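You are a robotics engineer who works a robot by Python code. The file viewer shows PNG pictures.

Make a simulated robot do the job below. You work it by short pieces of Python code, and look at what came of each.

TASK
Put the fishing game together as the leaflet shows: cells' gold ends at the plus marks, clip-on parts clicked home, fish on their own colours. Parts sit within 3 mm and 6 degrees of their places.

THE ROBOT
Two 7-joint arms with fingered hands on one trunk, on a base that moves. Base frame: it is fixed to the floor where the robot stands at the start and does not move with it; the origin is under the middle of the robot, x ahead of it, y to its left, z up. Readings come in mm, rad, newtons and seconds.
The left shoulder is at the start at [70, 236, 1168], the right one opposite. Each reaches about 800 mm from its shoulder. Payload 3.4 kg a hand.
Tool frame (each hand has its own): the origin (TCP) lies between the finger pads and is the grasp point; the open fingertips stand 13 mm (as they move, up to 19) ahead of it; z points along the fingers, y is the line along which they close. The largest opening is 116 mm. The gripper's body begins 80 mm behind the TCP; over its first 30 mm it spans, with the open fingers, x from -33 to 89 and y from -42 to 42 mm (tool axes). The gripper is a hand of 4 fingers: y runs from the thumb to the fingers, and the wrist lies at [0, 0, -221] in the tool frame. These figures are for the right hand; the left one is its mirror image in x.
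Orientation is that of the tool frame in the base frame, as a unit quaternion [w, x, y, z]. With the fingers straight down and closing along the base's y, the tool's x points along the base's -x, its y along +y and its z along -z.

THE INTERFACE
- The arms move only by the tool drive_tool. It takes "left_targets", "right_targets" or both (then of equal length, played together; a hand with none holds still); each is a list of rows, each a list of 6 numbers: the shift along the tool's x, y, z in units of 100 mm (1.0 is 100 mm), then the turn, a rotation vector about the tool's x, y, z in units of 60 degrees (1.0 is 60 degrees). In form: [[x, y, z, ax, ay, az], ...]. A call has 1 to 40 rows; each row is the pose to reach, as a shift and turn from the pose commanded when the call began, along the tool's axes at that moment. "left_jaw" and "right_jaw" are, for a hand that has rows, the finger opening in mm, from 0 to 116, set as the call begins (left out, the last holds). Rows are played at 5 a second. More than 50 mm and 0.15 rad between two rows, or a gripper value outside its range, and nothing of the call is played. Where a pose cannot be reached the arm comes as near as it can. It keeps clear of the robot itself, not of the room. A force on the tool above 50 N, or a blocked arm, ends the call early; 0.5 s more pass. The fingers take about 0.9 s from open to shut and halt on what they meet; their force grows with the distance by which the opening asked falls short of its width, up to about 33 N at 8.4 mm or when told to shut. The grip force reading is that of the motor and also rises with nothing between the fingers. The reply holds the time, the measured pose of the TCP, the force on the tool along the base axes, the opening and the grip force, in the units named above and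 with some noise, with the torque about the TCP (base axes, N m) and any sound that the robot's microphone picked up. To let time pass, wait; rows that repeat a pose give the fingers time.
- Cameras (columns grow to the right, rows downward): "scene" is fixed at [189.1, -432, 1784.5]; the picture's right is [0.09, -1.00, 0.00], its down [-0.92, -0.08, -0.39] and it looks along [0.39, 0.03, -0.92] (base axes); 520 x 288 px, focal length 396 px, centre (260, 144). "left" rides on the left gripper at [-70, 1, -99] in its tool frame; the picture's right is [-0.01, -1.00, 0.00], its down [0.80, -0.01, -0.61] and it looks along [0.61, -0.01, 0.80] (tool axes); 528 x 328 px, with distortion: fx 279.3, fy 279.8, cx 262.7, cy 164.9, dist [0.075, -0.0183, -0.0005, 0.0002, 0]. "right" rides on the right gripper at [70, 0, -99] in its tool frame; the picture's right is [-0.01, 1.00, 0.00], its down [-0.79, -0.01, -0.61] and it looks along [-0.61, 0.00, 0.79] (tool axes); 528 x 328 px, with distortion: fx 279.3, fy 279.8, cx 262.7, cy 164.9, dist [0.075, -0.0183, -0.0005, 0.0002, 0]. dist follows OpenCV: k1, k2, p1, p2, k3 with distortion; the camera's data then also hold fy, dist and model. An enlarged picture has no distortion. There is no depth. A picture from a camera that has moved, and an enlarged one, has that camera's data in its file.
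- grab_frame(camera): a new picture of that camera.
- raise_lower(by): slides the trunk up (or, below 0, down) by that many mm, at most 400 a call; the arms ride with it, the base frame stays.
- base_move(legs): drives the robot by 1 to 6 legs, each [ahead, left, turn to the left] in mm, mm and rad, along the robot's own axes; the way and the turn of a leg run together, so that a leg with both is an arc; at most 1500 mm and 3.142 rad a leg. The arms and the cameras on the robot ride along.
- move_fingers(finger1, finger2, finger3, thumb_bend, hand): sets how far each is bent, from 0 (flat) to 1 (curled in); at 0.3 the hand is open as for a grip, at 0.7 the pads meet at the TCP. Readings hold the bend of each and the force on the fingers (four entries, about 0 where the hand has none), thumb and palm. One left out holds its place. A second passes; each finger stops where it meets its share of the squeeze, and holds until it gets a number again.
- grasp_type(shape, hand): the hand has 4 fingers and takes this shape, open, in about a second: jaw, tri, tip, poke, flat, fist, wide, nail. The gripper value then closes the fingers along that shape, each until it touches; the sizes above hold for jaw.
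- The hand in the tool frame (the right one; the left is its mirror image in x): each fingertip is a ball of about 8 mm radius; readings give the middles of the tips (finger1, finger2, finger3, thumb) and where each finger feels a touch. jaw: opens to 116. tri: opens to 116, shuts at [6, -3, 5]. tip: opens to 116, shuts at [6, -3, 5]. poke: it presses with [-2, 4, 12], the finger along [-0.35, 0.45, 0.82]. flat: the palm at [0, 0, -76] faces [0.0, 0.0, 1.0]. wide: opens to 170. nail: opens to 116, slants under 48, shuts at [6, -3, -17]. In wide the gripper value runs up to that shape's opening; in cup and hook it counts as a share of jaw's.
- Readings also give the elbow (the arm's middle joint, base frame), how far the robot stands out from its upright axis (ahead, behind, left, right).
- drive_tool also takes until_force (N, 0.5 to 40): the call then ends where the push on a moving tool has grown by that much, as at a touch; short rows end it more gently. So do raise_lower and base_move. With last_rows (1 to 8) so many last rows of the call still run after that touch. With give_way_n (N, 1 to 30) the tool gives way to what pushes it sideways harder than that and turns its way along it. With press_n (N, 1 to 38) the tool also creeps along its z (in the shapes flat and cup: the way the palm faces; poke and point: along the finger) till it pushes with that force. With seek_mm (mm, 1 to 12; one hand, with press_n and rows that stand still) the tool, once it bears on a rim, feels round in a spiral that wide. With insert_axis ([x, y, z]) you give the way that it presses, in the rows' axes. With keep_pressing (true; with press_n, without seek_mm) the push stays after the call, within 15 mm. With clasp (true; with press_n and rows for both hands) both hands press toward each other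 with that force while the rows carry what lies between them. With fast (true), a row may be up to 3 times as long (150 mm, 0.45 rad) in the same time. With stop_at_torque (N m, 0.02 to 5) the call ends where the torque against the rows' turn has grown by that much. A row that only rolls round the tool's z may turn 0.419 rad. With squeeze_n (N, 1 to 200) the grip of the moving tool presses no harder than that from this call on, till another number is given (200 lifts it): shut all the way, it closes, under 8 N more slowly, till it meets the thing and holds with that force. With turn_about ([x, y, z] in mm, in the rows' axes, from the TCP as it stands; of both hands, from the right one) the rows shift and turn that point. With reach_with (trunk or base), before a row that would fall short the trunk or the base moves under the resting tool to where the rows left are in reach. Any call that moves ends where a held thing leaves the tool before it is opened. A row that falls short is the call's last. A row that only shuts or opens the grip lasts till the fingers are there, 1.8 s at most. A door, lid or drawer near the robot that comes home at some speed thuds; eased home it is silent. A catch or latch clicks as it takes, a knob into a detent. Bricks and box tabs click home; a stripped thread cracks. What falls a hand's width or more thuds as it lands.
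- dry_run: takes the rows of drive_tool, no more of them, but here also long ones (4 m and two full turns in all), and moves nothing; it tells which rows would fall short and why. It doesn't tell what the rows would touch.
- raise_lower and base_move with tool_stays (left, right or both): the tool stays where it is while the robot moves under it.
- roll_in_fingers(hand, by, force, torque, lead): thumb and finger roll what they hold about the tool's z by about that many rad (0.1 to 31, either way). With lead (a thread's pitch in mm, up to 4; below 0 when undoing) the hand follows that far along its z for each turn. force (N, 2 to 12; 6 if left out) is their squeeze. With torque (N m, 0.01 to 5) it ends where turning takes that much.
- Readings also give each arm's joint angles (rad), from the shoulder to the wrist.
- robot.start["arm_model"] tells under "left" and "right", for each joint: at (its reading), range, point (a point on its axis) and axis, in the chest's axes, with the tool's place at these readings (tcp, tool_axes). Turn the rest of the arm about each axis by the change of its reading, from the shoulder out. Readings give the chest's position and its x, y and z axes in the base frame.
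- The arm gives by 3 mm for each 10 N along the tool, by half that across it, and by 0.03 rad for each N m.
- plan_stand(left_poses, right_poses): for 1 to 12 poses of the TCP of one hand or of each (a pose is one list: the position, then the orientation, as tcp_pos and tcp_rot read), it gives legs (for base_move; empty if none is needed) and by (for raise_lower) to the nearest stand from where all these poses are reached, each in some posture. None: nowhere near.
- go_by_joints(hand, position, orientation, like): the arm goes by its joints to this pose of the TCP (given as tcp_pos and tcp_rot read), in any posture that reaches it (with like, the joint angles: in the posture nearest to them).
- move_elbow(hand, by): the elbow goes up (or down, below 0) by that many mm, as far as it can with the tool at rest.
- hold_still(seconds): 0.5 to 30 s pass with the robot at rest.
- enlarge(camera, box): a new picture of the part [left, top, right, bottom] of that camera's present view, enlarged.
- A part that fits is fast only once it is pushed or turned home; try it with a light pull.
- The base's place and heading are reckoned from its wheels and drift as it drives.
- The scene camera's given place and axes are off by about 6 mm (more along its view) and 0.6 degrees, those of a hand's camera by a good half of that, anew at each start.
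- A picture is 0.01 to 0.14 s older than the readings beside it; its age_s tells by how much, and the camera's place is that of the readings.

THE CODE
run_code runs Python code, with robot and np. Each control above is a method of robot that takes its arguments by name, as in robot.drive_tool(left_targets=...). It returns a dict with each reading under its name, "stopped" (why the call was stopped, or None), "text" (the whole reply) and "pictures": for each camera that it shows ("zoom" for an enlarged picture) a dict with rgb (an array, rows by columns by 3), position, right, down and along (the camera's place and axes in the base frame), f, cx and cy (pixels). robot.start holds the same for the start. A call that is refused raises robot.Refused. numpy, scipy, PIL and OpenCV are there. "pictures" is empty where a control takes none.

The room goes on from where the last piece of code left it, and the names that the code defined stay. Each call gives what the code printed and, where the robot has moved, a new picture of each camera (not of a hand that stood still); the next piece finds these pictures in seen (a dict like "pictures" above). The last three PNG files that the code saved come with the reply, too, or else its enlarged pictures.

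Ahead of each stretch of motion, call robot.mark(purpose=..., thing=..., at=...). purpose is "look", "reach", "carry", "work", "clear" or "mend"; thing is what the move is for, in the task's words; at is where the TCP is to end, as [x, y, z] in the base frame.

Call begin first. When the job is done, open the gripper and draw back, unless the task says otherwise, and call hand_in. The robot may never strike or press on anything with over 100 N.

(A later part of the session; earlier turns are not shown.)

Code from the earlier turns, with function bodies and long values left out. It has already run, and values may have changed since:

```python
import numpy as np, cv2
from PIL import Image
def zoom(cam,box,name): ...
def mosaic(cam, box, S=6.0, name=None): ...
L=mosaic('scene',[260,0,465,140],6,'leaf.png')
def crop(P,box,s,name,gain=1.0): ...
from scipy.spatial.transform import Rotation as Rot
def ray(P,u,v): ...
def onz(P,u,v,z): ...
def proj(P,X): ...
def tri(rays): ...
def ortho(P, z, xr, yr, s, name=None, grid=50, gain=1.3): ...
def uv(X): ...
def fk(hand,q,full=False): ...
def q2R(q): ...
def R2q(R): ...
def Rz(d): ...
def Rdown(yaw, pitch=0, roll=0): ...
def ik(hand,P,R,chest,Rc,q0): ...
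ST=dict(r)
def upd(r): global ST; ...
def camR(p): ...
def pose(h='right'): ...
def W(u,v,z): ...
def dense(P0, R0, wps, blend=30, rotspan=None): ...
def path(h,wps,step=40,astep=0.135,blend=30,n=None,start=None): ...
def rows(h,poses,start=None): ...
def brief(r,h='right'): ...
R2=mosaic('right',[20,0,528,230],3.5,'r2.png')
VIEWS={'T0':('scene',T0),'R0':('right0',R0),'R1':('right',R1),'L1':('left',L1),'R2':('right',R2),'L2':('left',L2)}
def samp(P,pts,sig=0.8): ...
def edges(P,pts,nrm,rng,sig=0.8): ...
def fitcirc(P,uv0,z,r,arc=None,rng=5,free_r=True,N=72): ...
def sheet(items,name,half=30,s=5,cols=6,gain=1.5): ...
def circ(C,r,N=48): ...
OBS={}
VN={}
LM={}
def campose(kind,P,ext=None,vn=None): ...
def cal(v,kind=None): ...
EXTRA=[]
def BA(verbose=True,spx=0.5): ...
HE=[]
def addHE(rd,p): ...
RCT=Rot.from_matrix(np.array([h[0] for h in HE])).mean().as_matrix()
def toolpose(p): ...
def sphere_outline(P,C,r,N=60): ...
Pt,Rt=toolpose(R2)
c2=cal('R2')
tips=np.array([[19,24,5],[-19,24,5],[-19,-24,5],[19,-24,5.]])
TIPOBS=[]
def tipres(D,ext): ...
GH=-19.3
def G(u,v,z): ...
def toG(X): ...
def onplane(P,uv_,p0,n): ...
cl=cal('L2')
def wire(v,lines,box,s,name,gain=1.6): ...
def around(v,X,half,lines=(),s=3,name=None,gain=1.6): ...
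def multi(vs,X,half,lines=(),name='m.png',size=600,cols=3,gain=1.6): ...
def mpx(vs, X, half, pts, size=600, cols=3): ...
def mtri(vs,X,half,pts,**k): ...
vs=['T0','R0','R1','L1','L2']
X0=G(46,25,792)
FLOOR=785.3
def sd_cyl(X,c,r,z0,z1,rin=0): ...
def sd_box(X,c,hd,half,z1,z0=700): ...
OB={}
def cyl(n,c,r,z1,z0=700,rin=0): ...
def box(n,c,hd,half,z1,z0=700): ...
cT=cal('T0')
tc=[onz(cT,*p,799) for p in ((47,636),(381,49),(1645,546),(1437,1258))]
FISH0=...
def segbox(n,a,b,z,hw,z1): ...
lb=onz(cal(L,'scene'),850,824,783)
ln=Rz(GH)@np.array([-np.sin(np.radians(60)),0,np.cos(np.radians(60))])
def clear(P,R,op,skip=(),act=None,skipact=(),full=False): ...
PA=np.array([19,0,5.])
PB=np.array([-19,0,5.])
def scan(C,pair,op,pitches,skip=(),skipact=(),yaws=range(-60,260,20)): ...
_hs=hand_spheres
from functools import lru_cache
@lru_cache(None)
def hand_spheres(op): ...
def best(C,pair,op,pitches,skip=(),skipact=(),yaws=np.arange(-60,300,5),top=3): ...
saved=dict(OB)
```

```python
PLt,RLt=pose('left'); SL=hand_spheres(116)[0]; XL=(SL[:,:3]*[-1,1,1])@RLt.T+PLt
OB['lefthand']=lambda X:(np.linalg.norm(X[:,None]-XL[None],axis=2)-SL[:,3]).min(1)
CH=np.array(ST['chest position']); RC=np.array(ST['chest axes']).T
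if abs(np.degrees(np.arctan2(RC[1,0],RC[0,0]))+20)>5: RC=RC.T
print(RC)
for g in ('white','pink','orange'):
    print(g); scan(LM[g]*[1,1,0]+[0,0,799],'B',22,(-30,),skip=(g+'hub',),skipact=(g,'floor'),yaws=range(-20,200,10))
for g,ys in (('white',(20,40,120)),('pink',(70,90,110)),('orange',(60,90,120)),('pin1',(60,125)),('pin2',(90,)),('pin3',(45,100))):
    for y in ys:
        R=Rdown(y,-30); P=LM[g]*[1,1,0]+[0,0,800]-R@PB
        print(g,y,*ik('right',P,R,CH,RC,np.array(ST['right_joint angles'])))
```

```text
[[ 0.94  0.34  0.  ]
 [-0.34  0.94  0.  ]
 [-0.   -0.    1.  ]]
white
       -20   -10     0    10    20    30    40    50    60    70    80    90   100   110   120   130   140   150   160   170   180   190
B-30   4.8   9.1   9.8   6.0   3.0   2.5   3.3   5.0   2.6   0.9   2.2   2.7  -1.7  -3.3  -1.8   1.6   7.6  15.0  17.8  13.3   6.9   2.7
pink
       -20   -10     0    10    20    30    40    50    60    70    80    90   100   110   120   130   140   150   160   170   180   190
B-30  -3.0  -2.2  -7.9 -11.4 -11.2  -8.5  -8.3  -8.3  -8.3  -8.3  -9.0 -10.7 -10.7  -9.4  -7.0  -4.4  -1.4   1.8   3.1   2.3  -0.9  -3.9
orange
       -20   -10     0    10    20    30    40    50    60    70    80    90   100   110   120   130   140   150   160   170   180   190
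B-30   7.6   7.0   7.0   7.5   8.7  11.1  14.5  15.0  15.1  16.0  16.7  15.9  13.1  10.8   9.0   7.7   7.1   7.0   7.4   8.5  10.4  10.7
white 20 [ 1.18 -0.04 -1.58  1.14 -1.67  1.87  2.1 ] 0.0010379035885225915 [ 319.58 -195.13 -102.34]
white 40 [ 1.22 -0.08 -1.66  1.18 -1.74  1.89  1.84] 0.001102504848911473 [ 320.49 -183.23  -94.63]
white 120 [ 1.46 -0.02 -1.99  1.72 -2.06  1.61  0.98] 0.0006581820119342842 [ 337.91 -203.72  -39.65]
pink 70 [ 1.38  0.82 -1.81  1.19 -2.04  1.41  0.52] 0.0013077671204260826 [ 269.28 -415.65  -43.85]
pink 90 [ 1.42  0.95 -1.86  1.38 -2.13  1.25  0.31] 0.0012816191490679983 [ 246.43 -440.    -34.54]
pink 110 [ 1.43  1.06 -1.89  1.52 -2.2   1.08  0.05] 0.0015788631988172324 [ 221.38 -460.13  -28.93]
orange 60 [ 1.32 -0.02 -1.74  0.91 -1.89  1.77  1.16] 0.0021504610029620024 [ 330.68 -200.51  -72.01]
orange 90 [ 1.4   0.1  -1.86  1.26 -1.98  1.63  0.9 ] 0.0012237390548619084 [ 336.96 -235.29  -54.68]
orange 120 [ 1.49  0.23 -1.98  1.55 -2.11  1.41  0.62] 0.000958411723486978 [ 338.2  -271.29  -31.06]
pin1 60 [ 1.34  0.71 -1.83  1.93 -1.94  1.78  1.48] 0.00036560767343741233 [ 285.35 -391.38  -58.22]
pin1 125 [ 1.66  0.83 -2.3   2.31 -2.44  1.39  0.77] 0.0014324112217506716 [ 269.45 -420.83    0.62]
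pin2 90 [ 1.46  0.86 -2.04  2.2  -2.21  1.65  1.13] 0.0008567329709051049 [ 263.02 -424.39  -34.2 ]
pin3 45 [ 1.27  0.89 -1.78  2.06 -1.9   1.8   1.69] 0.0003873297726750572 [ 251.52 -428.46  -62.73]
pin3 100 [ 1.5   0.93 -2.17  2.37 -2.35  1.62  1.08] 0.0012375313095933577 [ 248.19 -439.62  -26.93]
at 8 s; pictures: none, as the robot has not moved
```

```python
CUR={}
def refresh():
    p=robot.grab_frame(camera='right')['pictures']['right']; CUR['p']=p; CUR['pose']=toolpose(p); return CUR['pose']
_pose=pose
def pose(h='right'): return CUR['pose'] if h=='right' else _pose(h)
refresh()
def pt(t): P,R=pose(); return P+R@np.array(t,float)
def at(C,R,t): return (np.array(C,float)-R@np.array(t,float),R)
def pathclear(poses,op,skip=(),act=None,skipact=()):
    P0,R0=pose(); o=[]
    for (P,R) in poses:
        for s in (0.5,1):
            Rm=R0@Rot.from_rotvec(s*Rot.from_matrix(R0.T@R).as_rotvec()).as_matrix(); o.append(clear(P0+s*(P-P0),Rm,op,skip,act,skipact))
        P0,R0=P,R
    return min(o)
def go(poses,purpose,thing,jaw=None,mark=True,**kw):
    if mark: robot.mark(purpose=purpose,thing=thing,at=[round(float(x),1) for x in poses[-1][0]])
    if jaw is not None: kw['right_jaw']=float(jaw)
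    r=upd(robot.drive_tool(right_targets=rows('right',poses),**kw)); refresh(); addHE(r,CUR['p']); brief(r)
    P,R=pose(); print('  err',P-poses[-1][0],np.degrees(Rot.from_matrix(R@poses[-1][1].T).as_rotvec()))
    return r
def look(X,half=30,cam='right',name=None,S=None):
    # enlarged picture round the point X
    p=CUR['p'] if cam=='right' else robot.grab_frame(camera=cam)['pictures'][cam]
    Pc=cal(p,cam); d=(np.array(X)-Pc['position'])@np.array([Pc['right'],Pc['down'],Pc['along']]).T
    xy=d[:2]/d[2]; k=1
    if 'dist' in p: r2=xy@xy; k=1+p['dist'][0]*r2+p['dist'][1]*r2*r2
    c=np.array([p['cx'],p['cy']])+p['f']*xy*k; h=half*p['f']/d[2]*1.12+3
    H,Wd=p['rgb'].shape[:2]
    S=S or float(np.clip(450/h,2,6))
    P=mosaic(cam,[max(0,c[0]-h),max(0,c[1]-h),min(Wd,c[0]+h),min(H,c[1]+h)],S)
    if name: VIEWS[name]=(cam,P); return cal(name)
    return cal(P,cam)
Rg=Rdown(50,-30); Cg=LM['white']*[1,1,0]+[0,0,799]
ps=path('right',[at(Cg+[0,0,28],Rg,PB)],step=25,astep=0.12); print(len(ps),pathclear(ps,32))
r=go(ps,'reach','white gear',jaw=22)
v=look(LM['white'],45,name='R3'); c,r_,e,C=fitcirc(v,proj(v,LM['white']),LM['white'][2],5.9,rng=8); print(C-LM['white'],r_,e)
vl=look(LM['white']+[0,0,15],45,'left',name='L3')
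y=ST['right_gripper_width']/2+8
multi([v,vl],LM['white']+[0,0,10],40,[circ(LM['white'],5.9),[pt([-19,y,5]),pt([-19,-y,5]),pt(PB)]],size=800)
```

```text
7 (17.1, 'rf2', 'At')
t 10.1 stop None P [ 615.46 -283.45  840.61] yaw/pitch/roll [ 49.52 -30.09  -0.16] F [-0.4, 0.0, -0.4] w 21.9 gf 0.1
  q [1.438, -0.101, -1.848, 1.286, -1.527, 1.794, 1.768] el [520.4, -440.2, 1125.8] tips [[19.0, 20.1, 4.2], [-19.0, 19.1, 5.5], [-19.3, -19.0, 5.1], [18.8, -19.4, 5.1]] ff [0.1, 0.0, 0.1, 0.0, 0.0, 0.0]
  >> right joints allow a turn about the tool's z of: [1.222, -4.712]
  err [-2.3  -0.31 -0.22] [-0.16 -0.04 -0.41]
[-0.57  0.91  0.  ] 5.94992464260879 0.21345110642515033
at 10 s; pictures: scene, right, m.png
```

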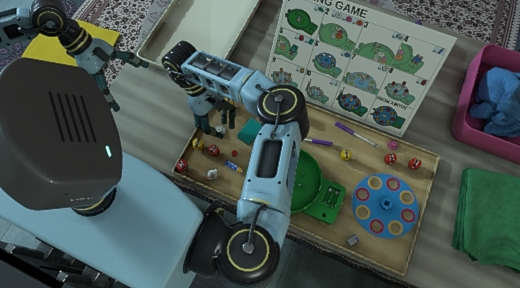

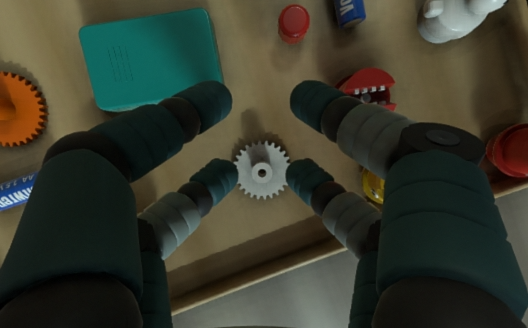

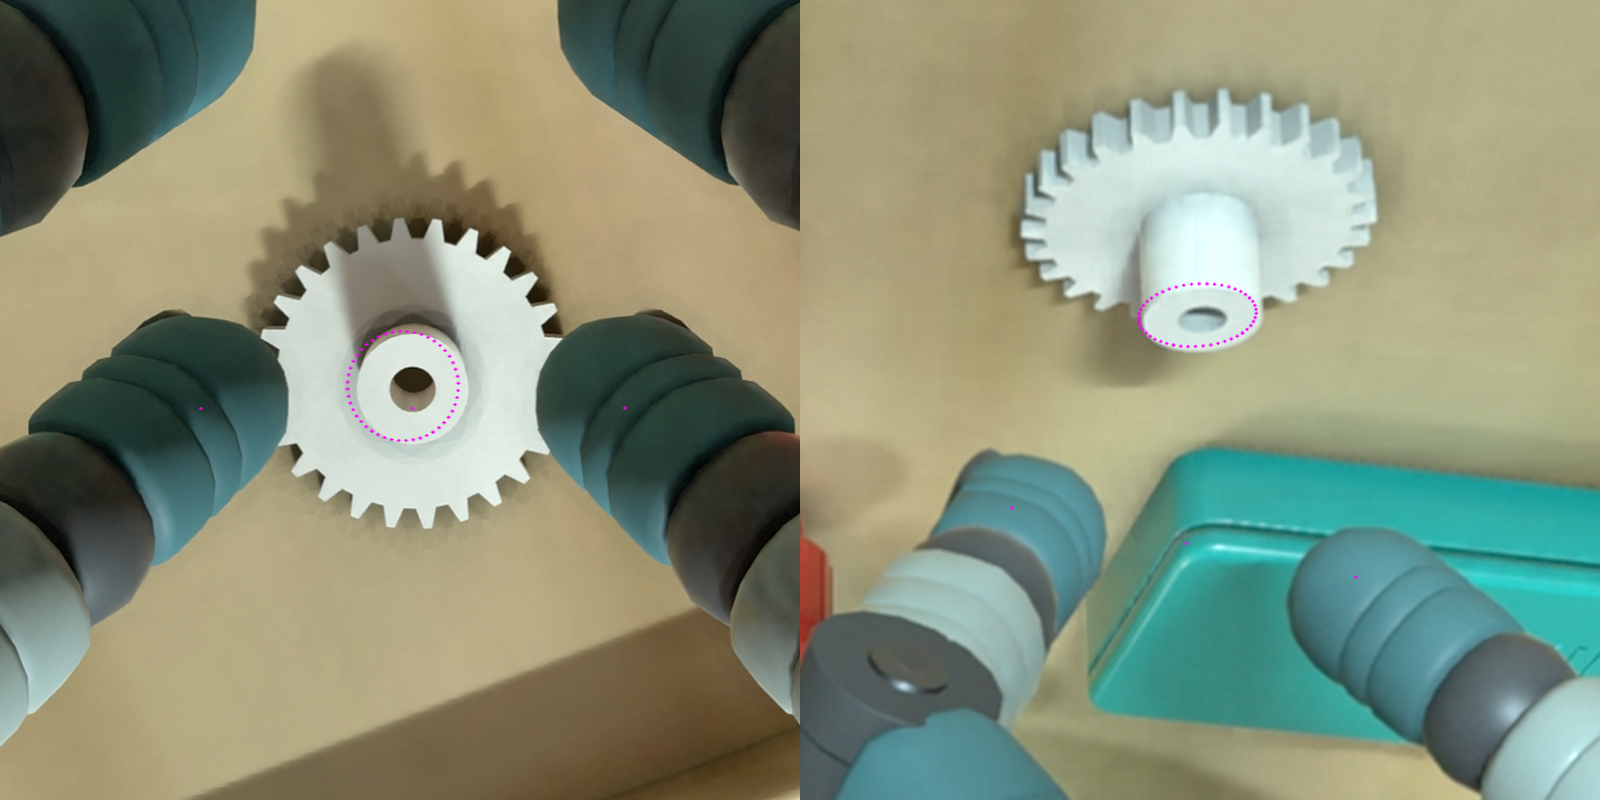

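```python
Cg=C*[1,1,0]+[0,0,799.0]
ps=path('right',[at(Cg,Rg,PB)],step=12); print(len(ps))
r=go(ps,'reach','white gear',mark=True)
v=look(LM['white'],30,name='R4'); c,r_,e,C4=fitcirc(v,proj(v,C),LM['white'][2],5.95,rng=8); print(C4,C4-pt(PB),r_,e)
vl=look(LM['white'],30,'left',name='L4')
y=ST['right_gripper_width']/2+8
multi([v,vl],LM['white'],28,[circ(C4,r_),[pt([-19,y,5]),pt([-19,-y,5]),pt(PB)]],size=800)
```

```text
4
t 11.3 stop None P [ 617.14 -280.96  811.2 ] yaw/pitch/roll [ 50.17 -30.13  -0.02] F [0.4, -0.1, 1.2] w 21.9 gf 0.0
  q [1.388, -0.14, -1.888, 1.21, -1.56, 1.752, 1.731] el [516.9, -431.4, 1110.6] tips [[19.0, 20.1, 4.2], [-19.0, 19.1, 5.5], [-19.3, -19.0, 5.1], [18.8, -19.4, 5.1]] ff [0.1, 0.0, 0.1, 0.1, 0.0, 0.0]
  >> right joints allow a turn about the tool's z of: [1.222, -4.712]
  err [-0.06  1.27 -1.63] [-0.1   0.07  0.18]
[ 625.49 -271.28  801.32] [-0.57 -1.01  3.99] 6.030899791160275 0.9349706752120535
at 11 s; pictures: scene, right, m.png
```

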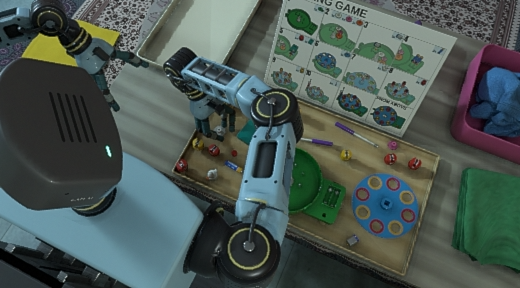

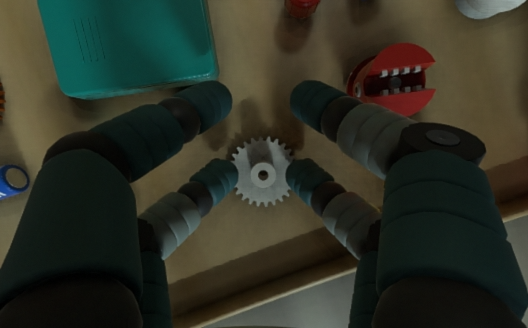

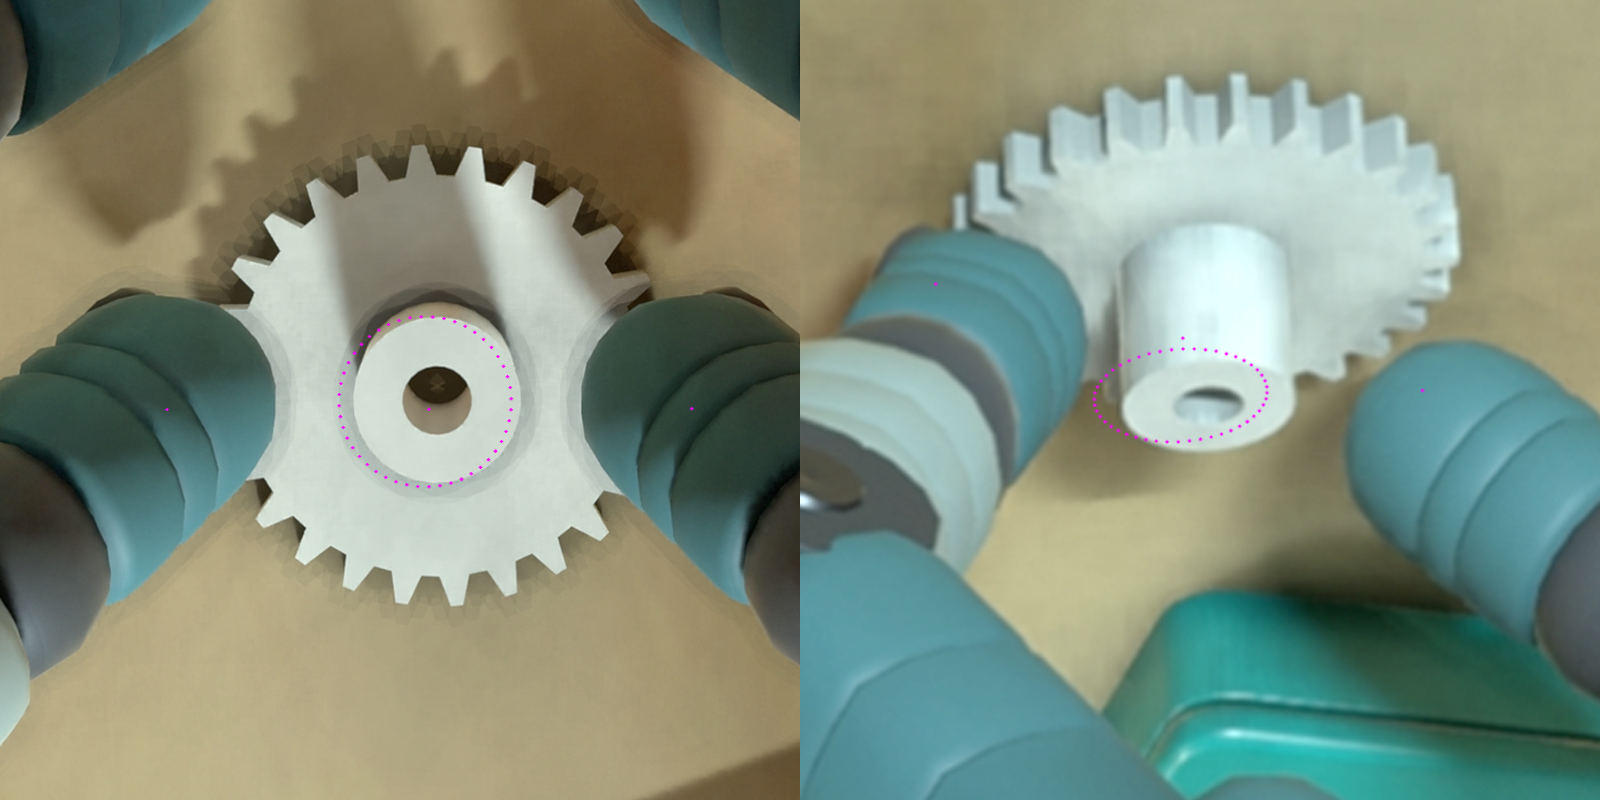

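```python
print(CUR['p']['position'],VIEWS['R4'][1]['position'],ST['right_tcp_pos']); old=pose()[0]; print(refresh()[0]-old)
for n in ('L2','L3','L4'): print(n,VIEWS[n][1]['position'],VIEWS[n][1]['along'].round(4).tolist())
print(ST['left_tcp_pos'],ST['chest position'])
def fitc(P,C,r,rng=12,arc=None,N=90):
    uv_=proj(P,C)
    for rg in (rng,rng/2,4): uv_,r_,e,C_=fitcirc(P,uv_,C[2],r,arc=arc,rng=rg,free_r=(rg==4),N=N)
    return C_,r_,e
for n in ('R2','R3','R4'):
    v=cal(n); C_,r_,e=fitc(v,LM['white']+([0,0,0] if n=='R2' else [-.7,1.1,0]),5.92,rng=14 if n!='R2' else 5); d=np.linalg.norm(C_-v['position']); 
    Pn,Rn=toolpose(VIEWS[n][1]); print(n,C_,round(r_,4),round(e,2),'dist',round(d,1),'z if r=6',(v['position']+(C_-v['position'])*6/r_)[2], 'rel',C_-(Pn+Rn@PB))
    OBS[('white',n)]=proj(v,C_)
```

```text
[ 609.8 -289.4  931.8] [ 609.8 -289.4  931.8] [619.8, -281.2, 812.2]
[0. 0. 0.]
L2 [ 694.6   53.3 1005.8] [-0.3028, -0.8734, -0.3815]
L3 [ 694.3   53.  1006. ] [-0.303, -0.8733, -0.3815]
L4 [ 694.4   53.2 1005.9] [-0.3029, -0.8734, -0.3813]
[657.7, -51.9, 956.6] [269.9, -154.9, 1166.2]
R2 [ 626.69 -272.45  801.32] 5.9715 0.18 dist 217.1 z if r=6 800.3694161011884 rel [ -3.3    4.55 -97.42]
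R3 [ 626.16 -271.53  801.32] 5.9518 0.2 dist 157.9 z if r=6 800.0593709771892 rel [  1.65   1.33 -25.43]
R4 [ 624.77 -270.85  801.32] 5.8603 0.16 dist 128.3 z if r=6 798.3033638932056 rel [-1.29 -0.58  3.99]
at 11 s; pictures: none, as the robot has not moved
```

```python
for h in HE: print(h[1],Rot.from_matrix(h[0]@RCT.T).as_rotvec()*1000)
robot.mark(purpose='reach',thing='white gear',at=[round(float(x),1) for x in pose()[0]])
P0,R0_=pose()
ps=[(P0+np.array([-0.9,-0.5,0]),R0_)]*2
r=go(ps,'reach','white gear',jaw=0,squeeze_n=12)
v=look(pt(PB),30,name='R5'); C_,r_,e=fitc(v,pt(PB)+[0,0,2.3],5.95,rng=14,arc=np.r_[50-50:50+50:4,230-50:230+50:4]); print(C_,C_-pt(PB),r_,e)
vl=look(LM['white'],30,'left',name='L5')
multi([v,vl],LM['white'],28,[circ(C_,r_),[pt(PB)]],size=800)
```

```text
[ 70.19  -0.14 -96.82] [-2.33 -0.21 -1.84]
[ 71.15   1.2  -98.3 ] [ 1.32 -0.04  1.88]
[ 70.43   1.18 -99.12] [ 1.02  0.26 -0.04]
[ 69.58   2.   -97.55] [ 1.5  -0.77  3.44]
[ 71.31   2.61 -96.85] [ 1.96 -3.07  0.25]
t 12.2 stop None P [ 618.34 -282.59  813.11] yaw/pitch/roll [ 50.14 -30.07  -0.11] F [0.4, 0.4, 0.5] w 2.0 gf 2.7
  q [1.388, -0.133, -1.888, 1.222, -1.56, 1.752, 1.737] el [519.3, -430.2, 1108.3] tips [[18.7, 8.6, 4.8], [-18.8, 14.7, 5.5], [-18.8, -14.9, 5.2], [18.9, -6.4, 4.9]] ff [0.0, 0.5, 0.5, 0.0, 0.0, 0.0]
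  >> right_touch: [-, [-23.3, 15.9, 14.1], [-22.5, -15.5, 13.7], -]
  >> right joints allow a turn about the tool's z of: [1.222, -4.712]
  err [ 2.11 -1.13  1.91] [-0.01 -0.1   0.02]
[ 626.94 -272.22  801.56] [-0.35 -0.33  2.3 ] 5.941046826134986 0.20002935781930775
at 12 s; pictures: scene, right, m.png
```

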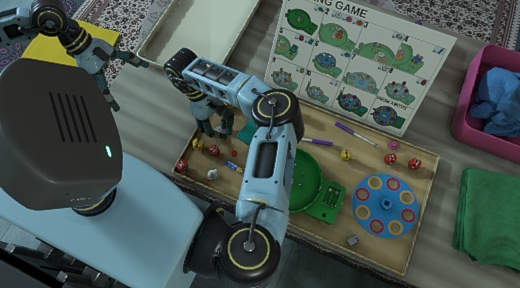

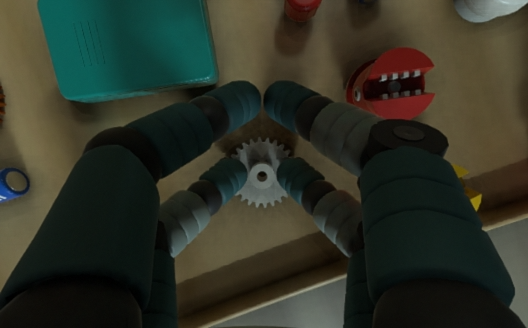

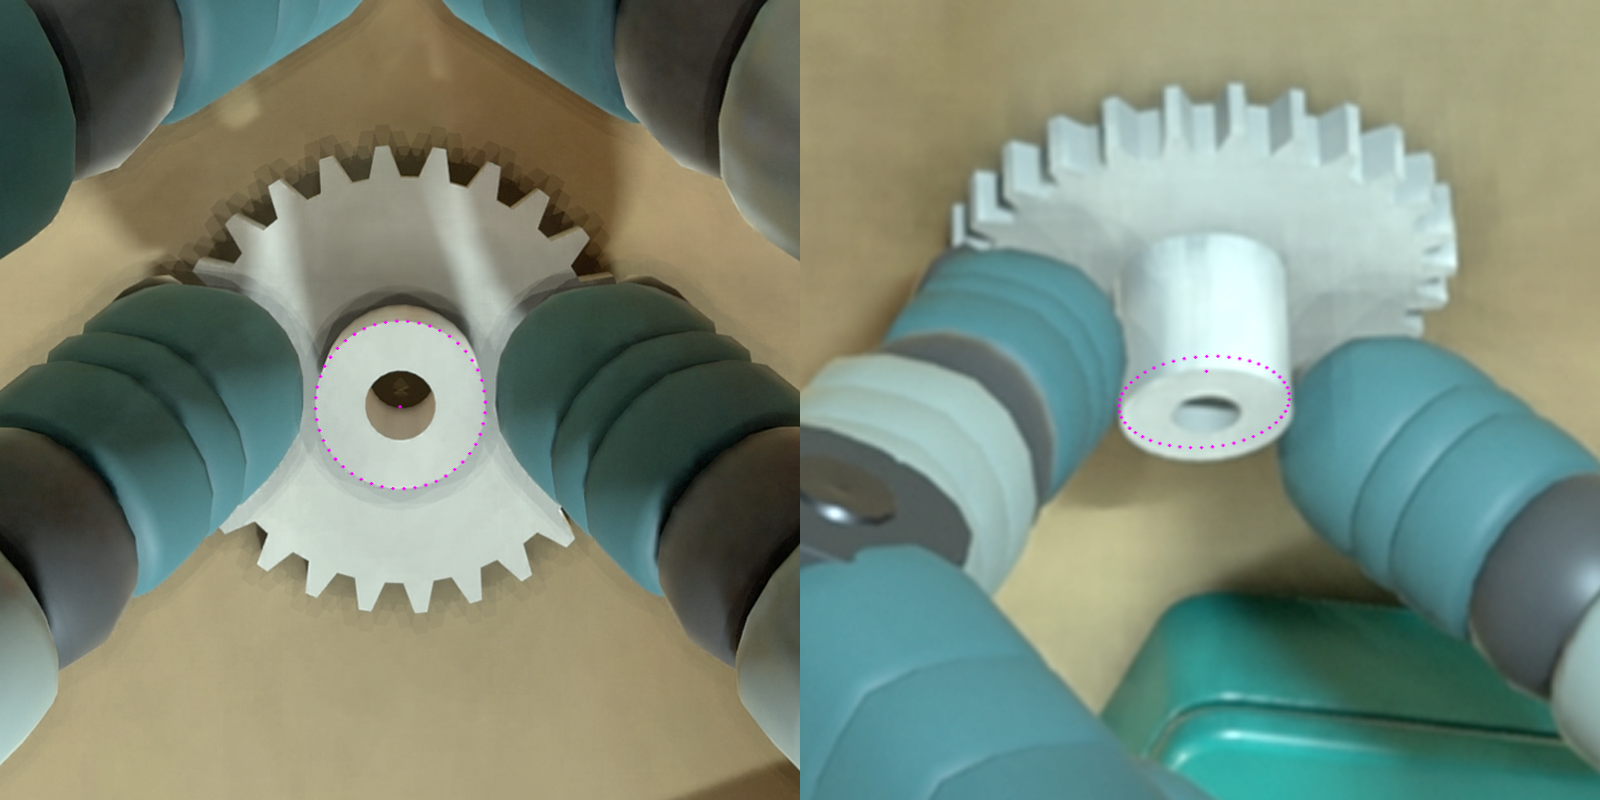

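```python
r=upd(robot.hold_still(seconds=0.6)); refresh(); addHE(r,CUR['p']); brief(r); print(r['right_bend'],HE[-2][1],HE[-1][1])
v=look(pt(PB),30,name='R5')
multi([v],pt(PB),28,[[pt(PB)]],size=600)
```

```text
t 12.8 stop None P [ 618.22 -282.49  813.11] yaw/pitch/roll [ 50.15 -30.08  -0.11] F [1.0, 0.4, 0.4] w 3.7 gf 12.3
  q [1.388, -0.133, -1.888, 1.222, -1.56, 1.752, 1.737] el [519.3, -430.2, 1108.3] tips [[18.9, 4.4, 3.2], [-18.8, 14.7, 5.5], [-18.8, -14.9, 5.2], [18.4, -5.0, 2.6]] ff [0.0, 11.3, 11.4, 0.0, 0.0, 0.0]
  >> right_touch: [-, [-23.3, 16.2, 14.7], [-23.1, -16.0, 13.9], -]
[0.71, 0.65, 0.65, 0.72] [ 69.86   0.48 -97.37] [ 69.85   0.62 -97.38]
at 13 s; pictures: scene, m.png
```

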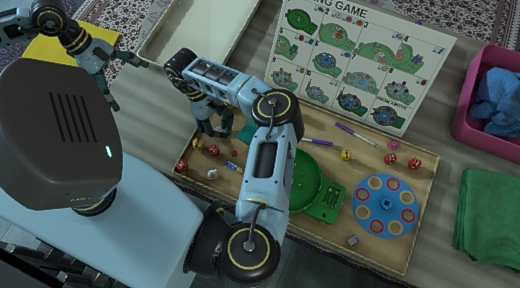

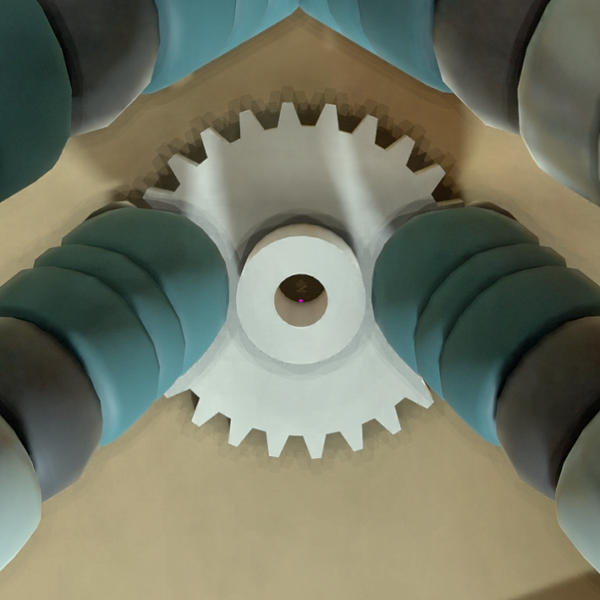

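```python
P0,R0_=pose()
hub_t=R0_.T@(C_-P0); print('hub in tool',hub_t)
for k in ('white','whitehub'): OB.pop(k,None)
Rp=Rdown(60,-30)
tgt=LM['pin1']+[0,0,16+6]
ps=path('right',[(P0+[0,0,55],R0_),at(tgt+[0,0,32],Rp,hub_t),at(tgt,Rp,hub_t)],step=32,blend=[28,22])
# gentle start
ps=[(P0+[0,0,4],R0_)]+ps
print(len(ps),pathclear(ps[1:],(2,14)),[toG(P+R@hub_t).round(0).tolist() for P,R in ps])
r=go(ps,'carry','white gear')
v=look(LM['pin1']+[0,0,10],60,name='R6')
vl=look(LM['pin1'],30,'left',name='L6')
H=pt(hub_t)
around(v,LM['pin1']+[0,0,10],55,[circ(H,5.95),[LM[k] for k in ('pin1','pin2','pin3','spin')]],1100,'m2.png',2.2)
around(vl,LM['pin1']+[0,0,5],28,[circ(H,5.95),[LM[k] for k in ('pin1','pin2','pin3','spin')]],800,'m.png');
```

```text
hub in tool [-17.45  -0.1    3.24]
12 (7.4, 'spin2', 'Bf') [[55.0, 226.0, 806.0], [55.0, 226.0, 818.0], [55.0, 221.0, 848.0], [54.0, 192.0, 857.0], [53.0, 161.0, 857.0], [52.0, 128.0, 858.0], [51.0, 97.0, 858.0], [50.0, 66.0, 858.0], [49.0, 35.0, 858.0], [48.0, 4.0, 855.0], [47.0, -4.0, 836.0], [47.0, -4.0, 827.0]]
t 15.7 stop None P [ 535.38 -499.2   836.54] yaw/pitch/roll [ 60.33 -29.91   0.57] F [0.3, 0.2, 0.4] w 0.0 gf 12.1
  q [1.628, 0.656, -2.072, 1.983, -1.74, 1.648, 1.525] el [421.9, -620.3, 1166.9] tips [[19.1, 5.8, 5.3], [-18.9, 5.1, 3.8], [-19.7, -5.2, 4.2], [18.7, -5.6, 3.9]] ff [0.0, 0.1, 0.0, 0.0, 0.0, 0.0]
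  >> right joints allow a turn about the tool's z of: [1.396, -4.538]
  err [-1.49 -0.12 -1.78] [0.32 0.38 0.05]
at 16 s; pictures: scene, right, m2.png, m.png
```

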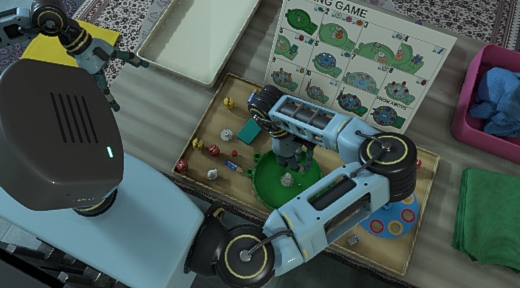

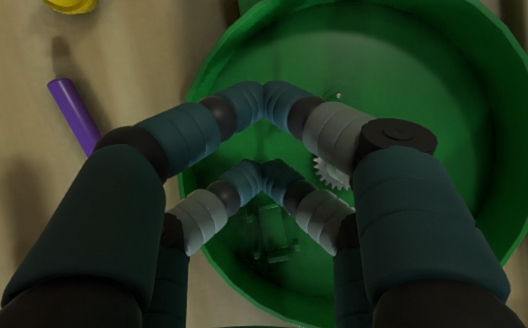

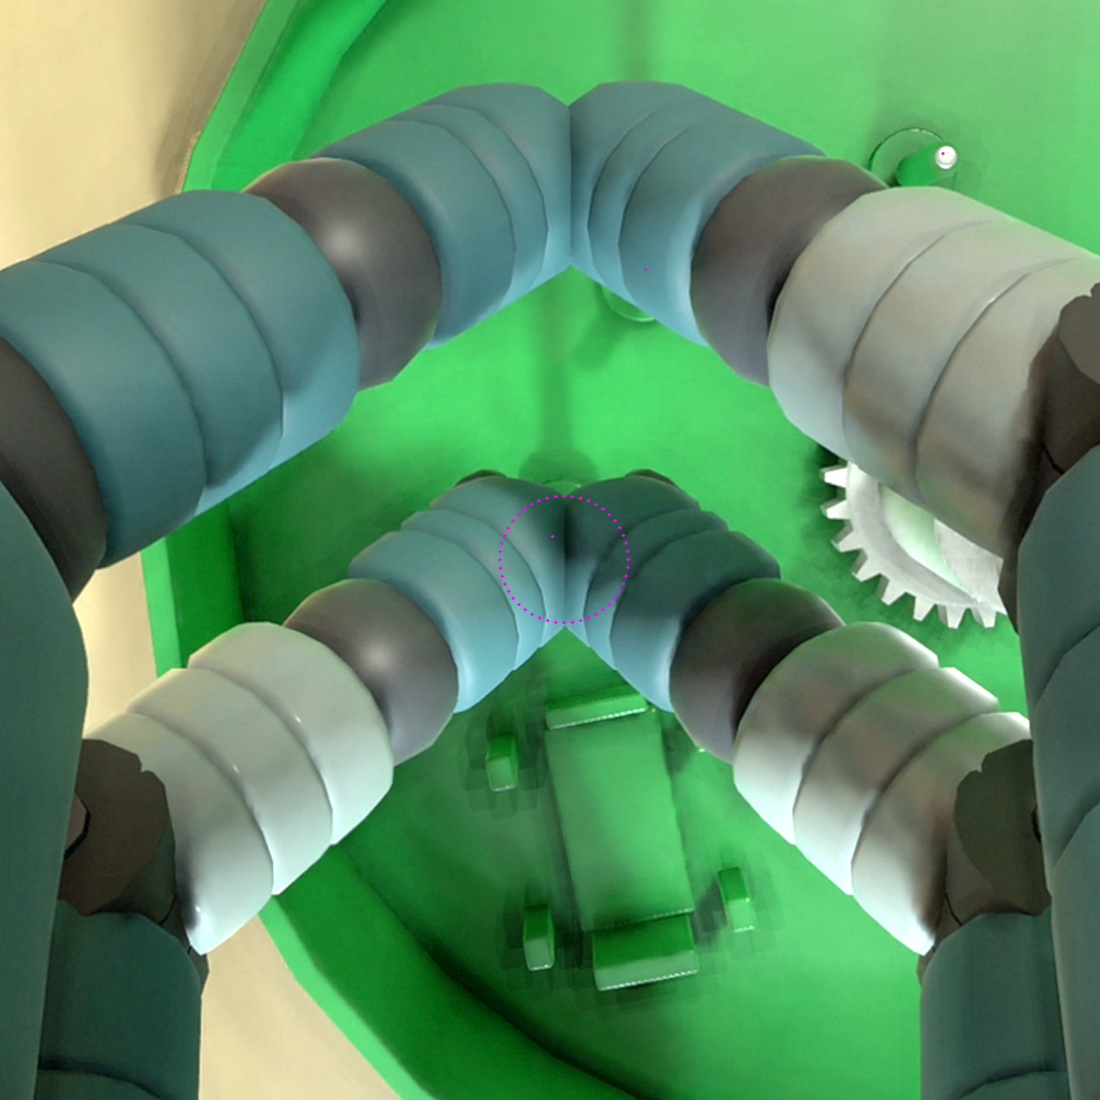

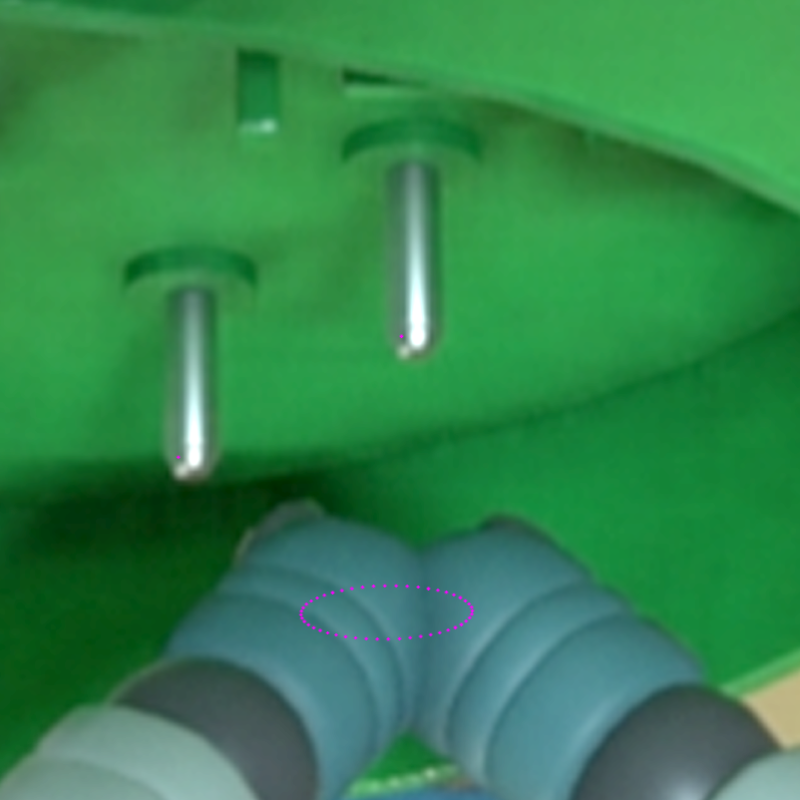

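```python
T1=mosaic('scene',[190,105,277,165],6); VIEWS['T1']=('scene',T1); VN['T1']=VN['T0']
vl=look(LM['white']+[0,-10,0],50,'left',name='L7')
multi(['T1',vl],LM['white']+[-5,-15,-5],45,[circ(LM['white'],5.95)],size=800)
vf=look(pt([-19,0,-10]),45,'left')
vr=cal('R6')
multi([vf],pt([-19,0,0]),28,[],size=900,name='m2.png',gain=2)
```

```text
at 16 s; pictures: m.png, m2.png
```

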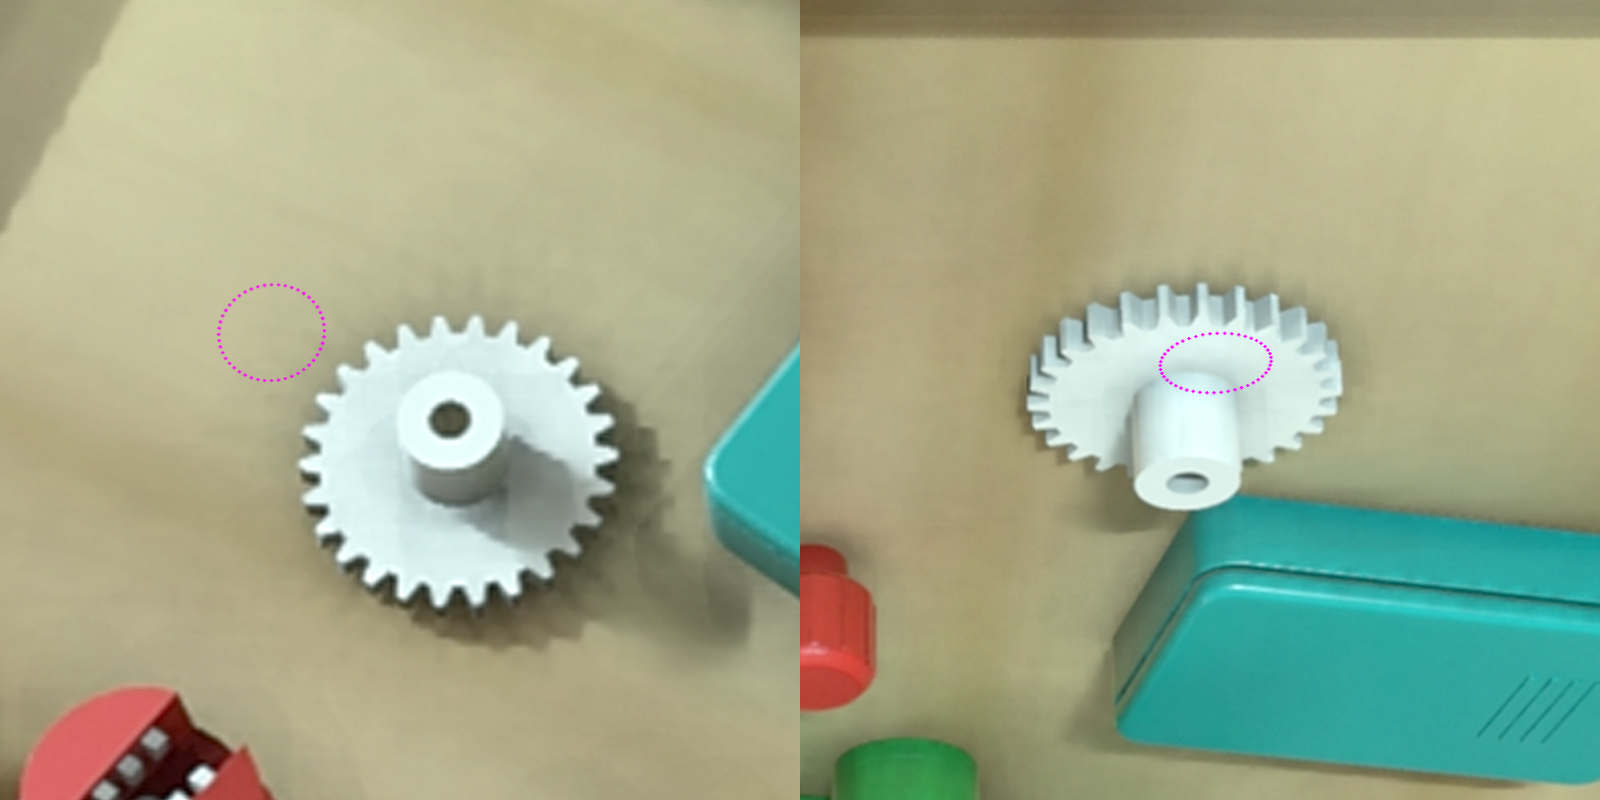

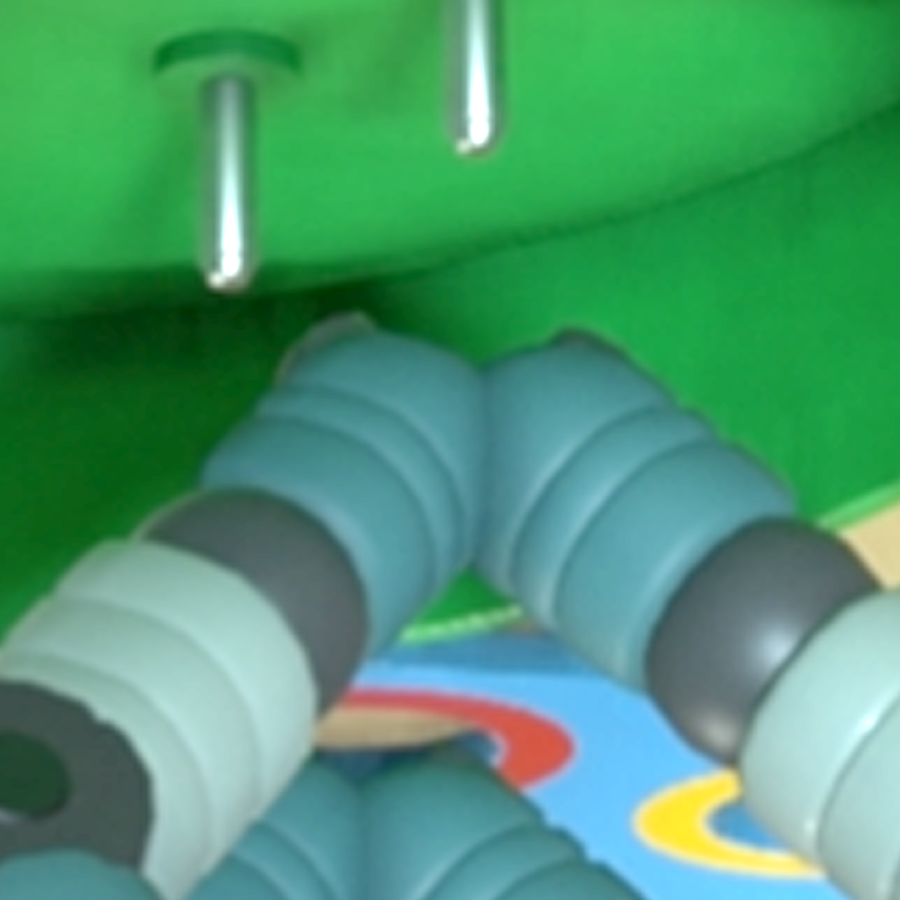

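```python
rs=[]
for n,p in (('T1',(450,419)),('L7',(1188,482))):
    (P,q),=mpx(['T1','L7'],LM['white']+[-5,-15,-5],45,[p],size=800)
    c,r_,e,C=fitcirc(P,q,801.3,5.95,rng=4); print(n,C,r_,e); rs.append(ray(P,*c))
Wn=tri(rs)[0]; print(Wn)
def gearfit(P,C,N,rt,z,arc=None):
    # rectified polar profile of the toothed face: returns phase (deg of a tooth) and strength
    a=np.radians(np.arange(0,360,0.5)); rr=np.array([rt-1.6,rt-1.2,rt-0.8])
    X=np.array([C[0],C[1],z])+rr[:,None,None]*np.stack([np.cos(a),np.sin(a),0*a],-1)[None]
    I=samp(P,proj(P,X)).mean(0); I=I-cv2.blur(np.tile(I,(3,1))[:,None],(1,int(720/N)))[720:1440,0]
    w=np.ones(720) if arc is None else arc(np.degrees(a))
    return [(I[:,c]*w*np.exp(1j*N*a)).sum()/w.sum() for c in range(3)]
for n in ('L4','L7'):
    v=cal(n); C,r_,e=fitc(v,(LM['white'] if n=='L4' else Wn*[1,1,0]+[0,0,801.32]),5.95,rng=6); print(n,C,r_)
    for dz in (11,):
        around(v,C-[0,0,9],21,[circ(C,5.95),circ(C-[0,0,dz],5.95),circ(C-[0,0,dz],17.7,120),circ(C-[0,0,16],17.7,120)],1000,'m.png' if n=='L4' else 'm2.png',1.3)
v=cal('R2'); 
for N in range(24,32): print(N,np.abs(gearfit(v,LM['white'],N,17.7,790.3)).round(1))
```

```text
T1 [ 617.8 -293.8  801.3] 5.96683645971475 0.15346160639121356
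L7 [ 617.84 -296.32  801.3 ] 6.095713809971398 0.20763293078390957
[ 617.85 -294.11  802.33]
L4 [ 627.09 -273.17  801.32] 6.051064075354869
L7 [ 617.84 -296.3   801.32] 6.085268284491249
24 [3.7 3.9 3.9]
25 [3.2 3.2 3.2]
26 [20.5 22.8 25.5]
27 [2.4 2.4 2.2]
28 [1.6 1.8 1.9]
29 [1.4 1.5 1.5]
30 [0.7 0.8 0.7]
31 [0.8 0.9 1. ]
at 16 s; pictures: m.png, m2.png
```

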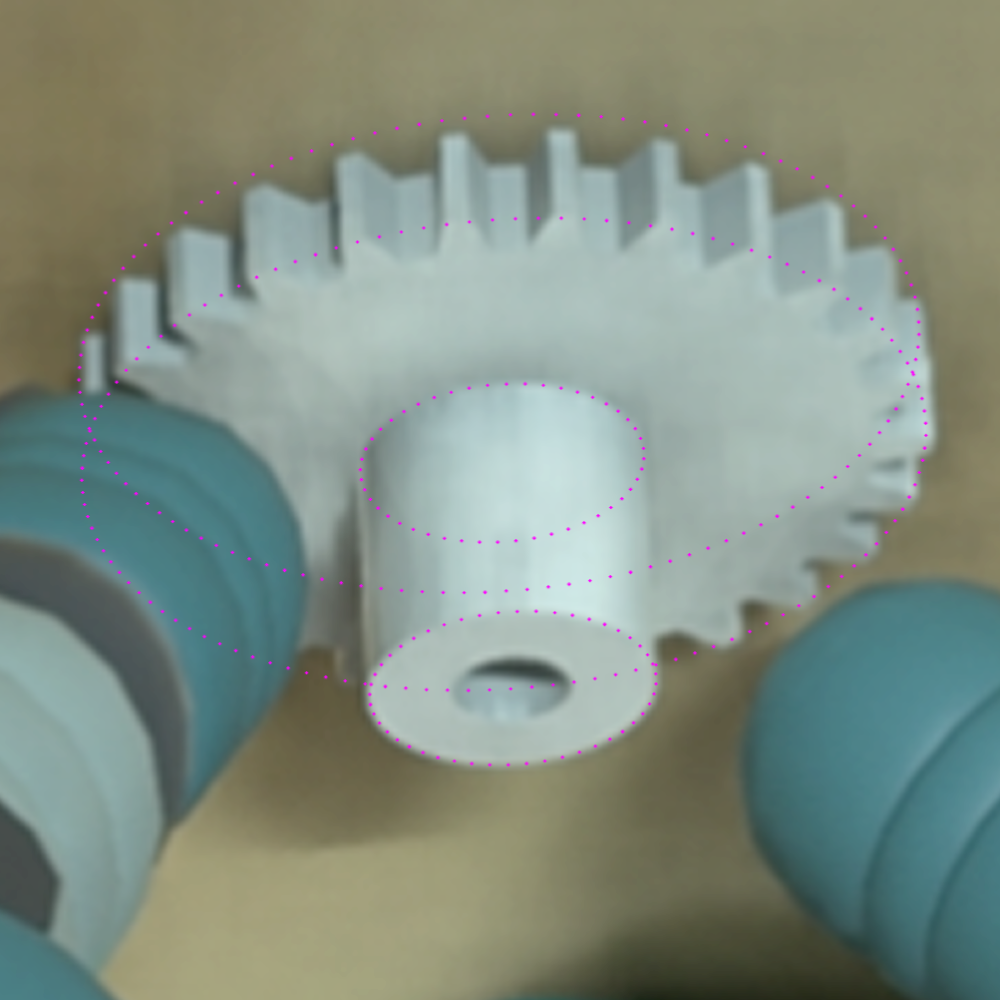

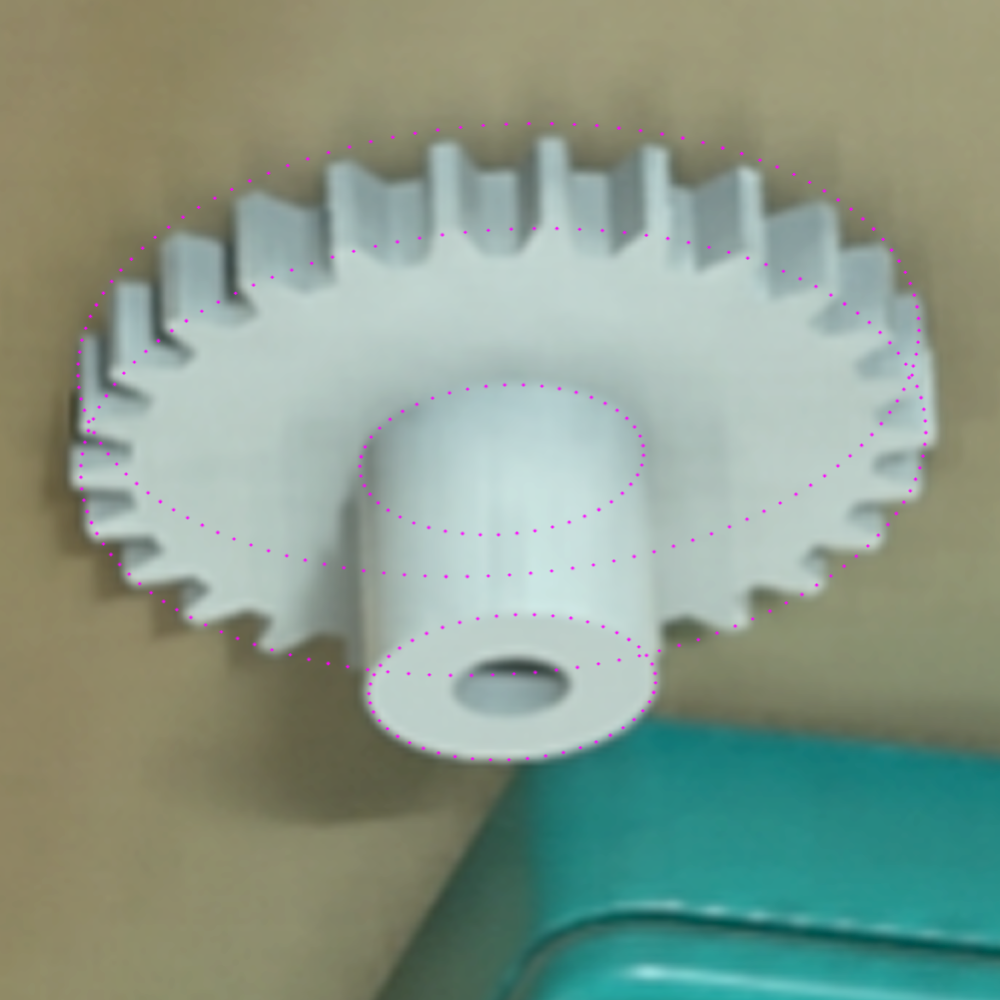

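```python
FLOOR=786.2
Wn=np.array([617.8,-293.9,801.32]); cyl('white',Wn,17.5,790.3); cyl('whitehub',Wn,6,801.3)
scan(Wn-[0,0,0.7],'B',18,(-30,),skip=('whitehub',),skipact=('white','floor'),yaws=range(-20,200,10))
```

```text
-20   -10     0    10    20    30    40    50    60    70    80    90   100   110   120   130   140   150   160   170   180   190
B-30   0.1  -0.5  -0.1   0.4   1.8   4.4   7.6  10.3   6.6   0.9  -2.9  -3.9  -2.5   1.6   7.2  10.3   8.7   6.0   3.6   1.3  -0.0  -0.4
at 16 s; pictures: none, as the robot has not moved
```

```python
P0,R0_=pose(); Rg=Rdown(50,-30)
ps=path('right',[(P0+[0,0,22],R0_),at(Wn+[0,0,46],Rg,PB),at(Wn+[0,0,14],Rg,PB)],step=36,blend=[18,25])
print(len(ps),pathclear(ps,19))
r=go(ps,'mend','white gear',jaw=19)
def rel_circle(v,C,r_true,rng=14,arc=None):
    # circle of known radius: centre in the base frame as this view places it (depth from its size)
    C_,r_,e=fitc(v,C,r_true,rng=rng,arc=arc)
    C2=v['position']+(C_-v['position'])*r_true/r_
    return C2,e,C_
v=look(Wn,25,name='R7'); Cw,e,C_=rel_circle(v,Wn,5.955); print(Cw,C_,e,'rel',Cw-pt(PB))
multi([v],Wn,22,[circ(Cw,5.955)],size=500)
```

```text
9 (7.2, 'spin2', 'Bt')
t 18.1 stop None P [ 609.22 -306.93  830.32] yaw/pitch/roll [ 49.9  -30.03  -0.55] F [0.4, 0.3, 0.0] w 17.1 gf 0.3
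  q [1.463, -0.037, -1.909, 1.367, -1.517, 1.735, 1.77] el [520.4, -459.4, 1127.5] tips [[18.8, 18.4, 5.6], [-19.1, 17.2, 5.5], [-19.0, -17.5, 4.7], [18.8, -17.0, 5.1]] ff [0.0, 0.0, 0.0, 0.0, 0.0, 0.0]
  >> right joints allow a turn about the tool's z of: [1.222, -4.712]
  err [ 0.39 -2.34  1.17] [-0.33 -0.35  0.17]
[ 617.78 -293.88  801.65] [ 617.82 -293.84  801.32] 0.21702734397619045 rel [ -0.46   2.41 -14.84]
at 18 s; pictures: scene, right, m.png
```

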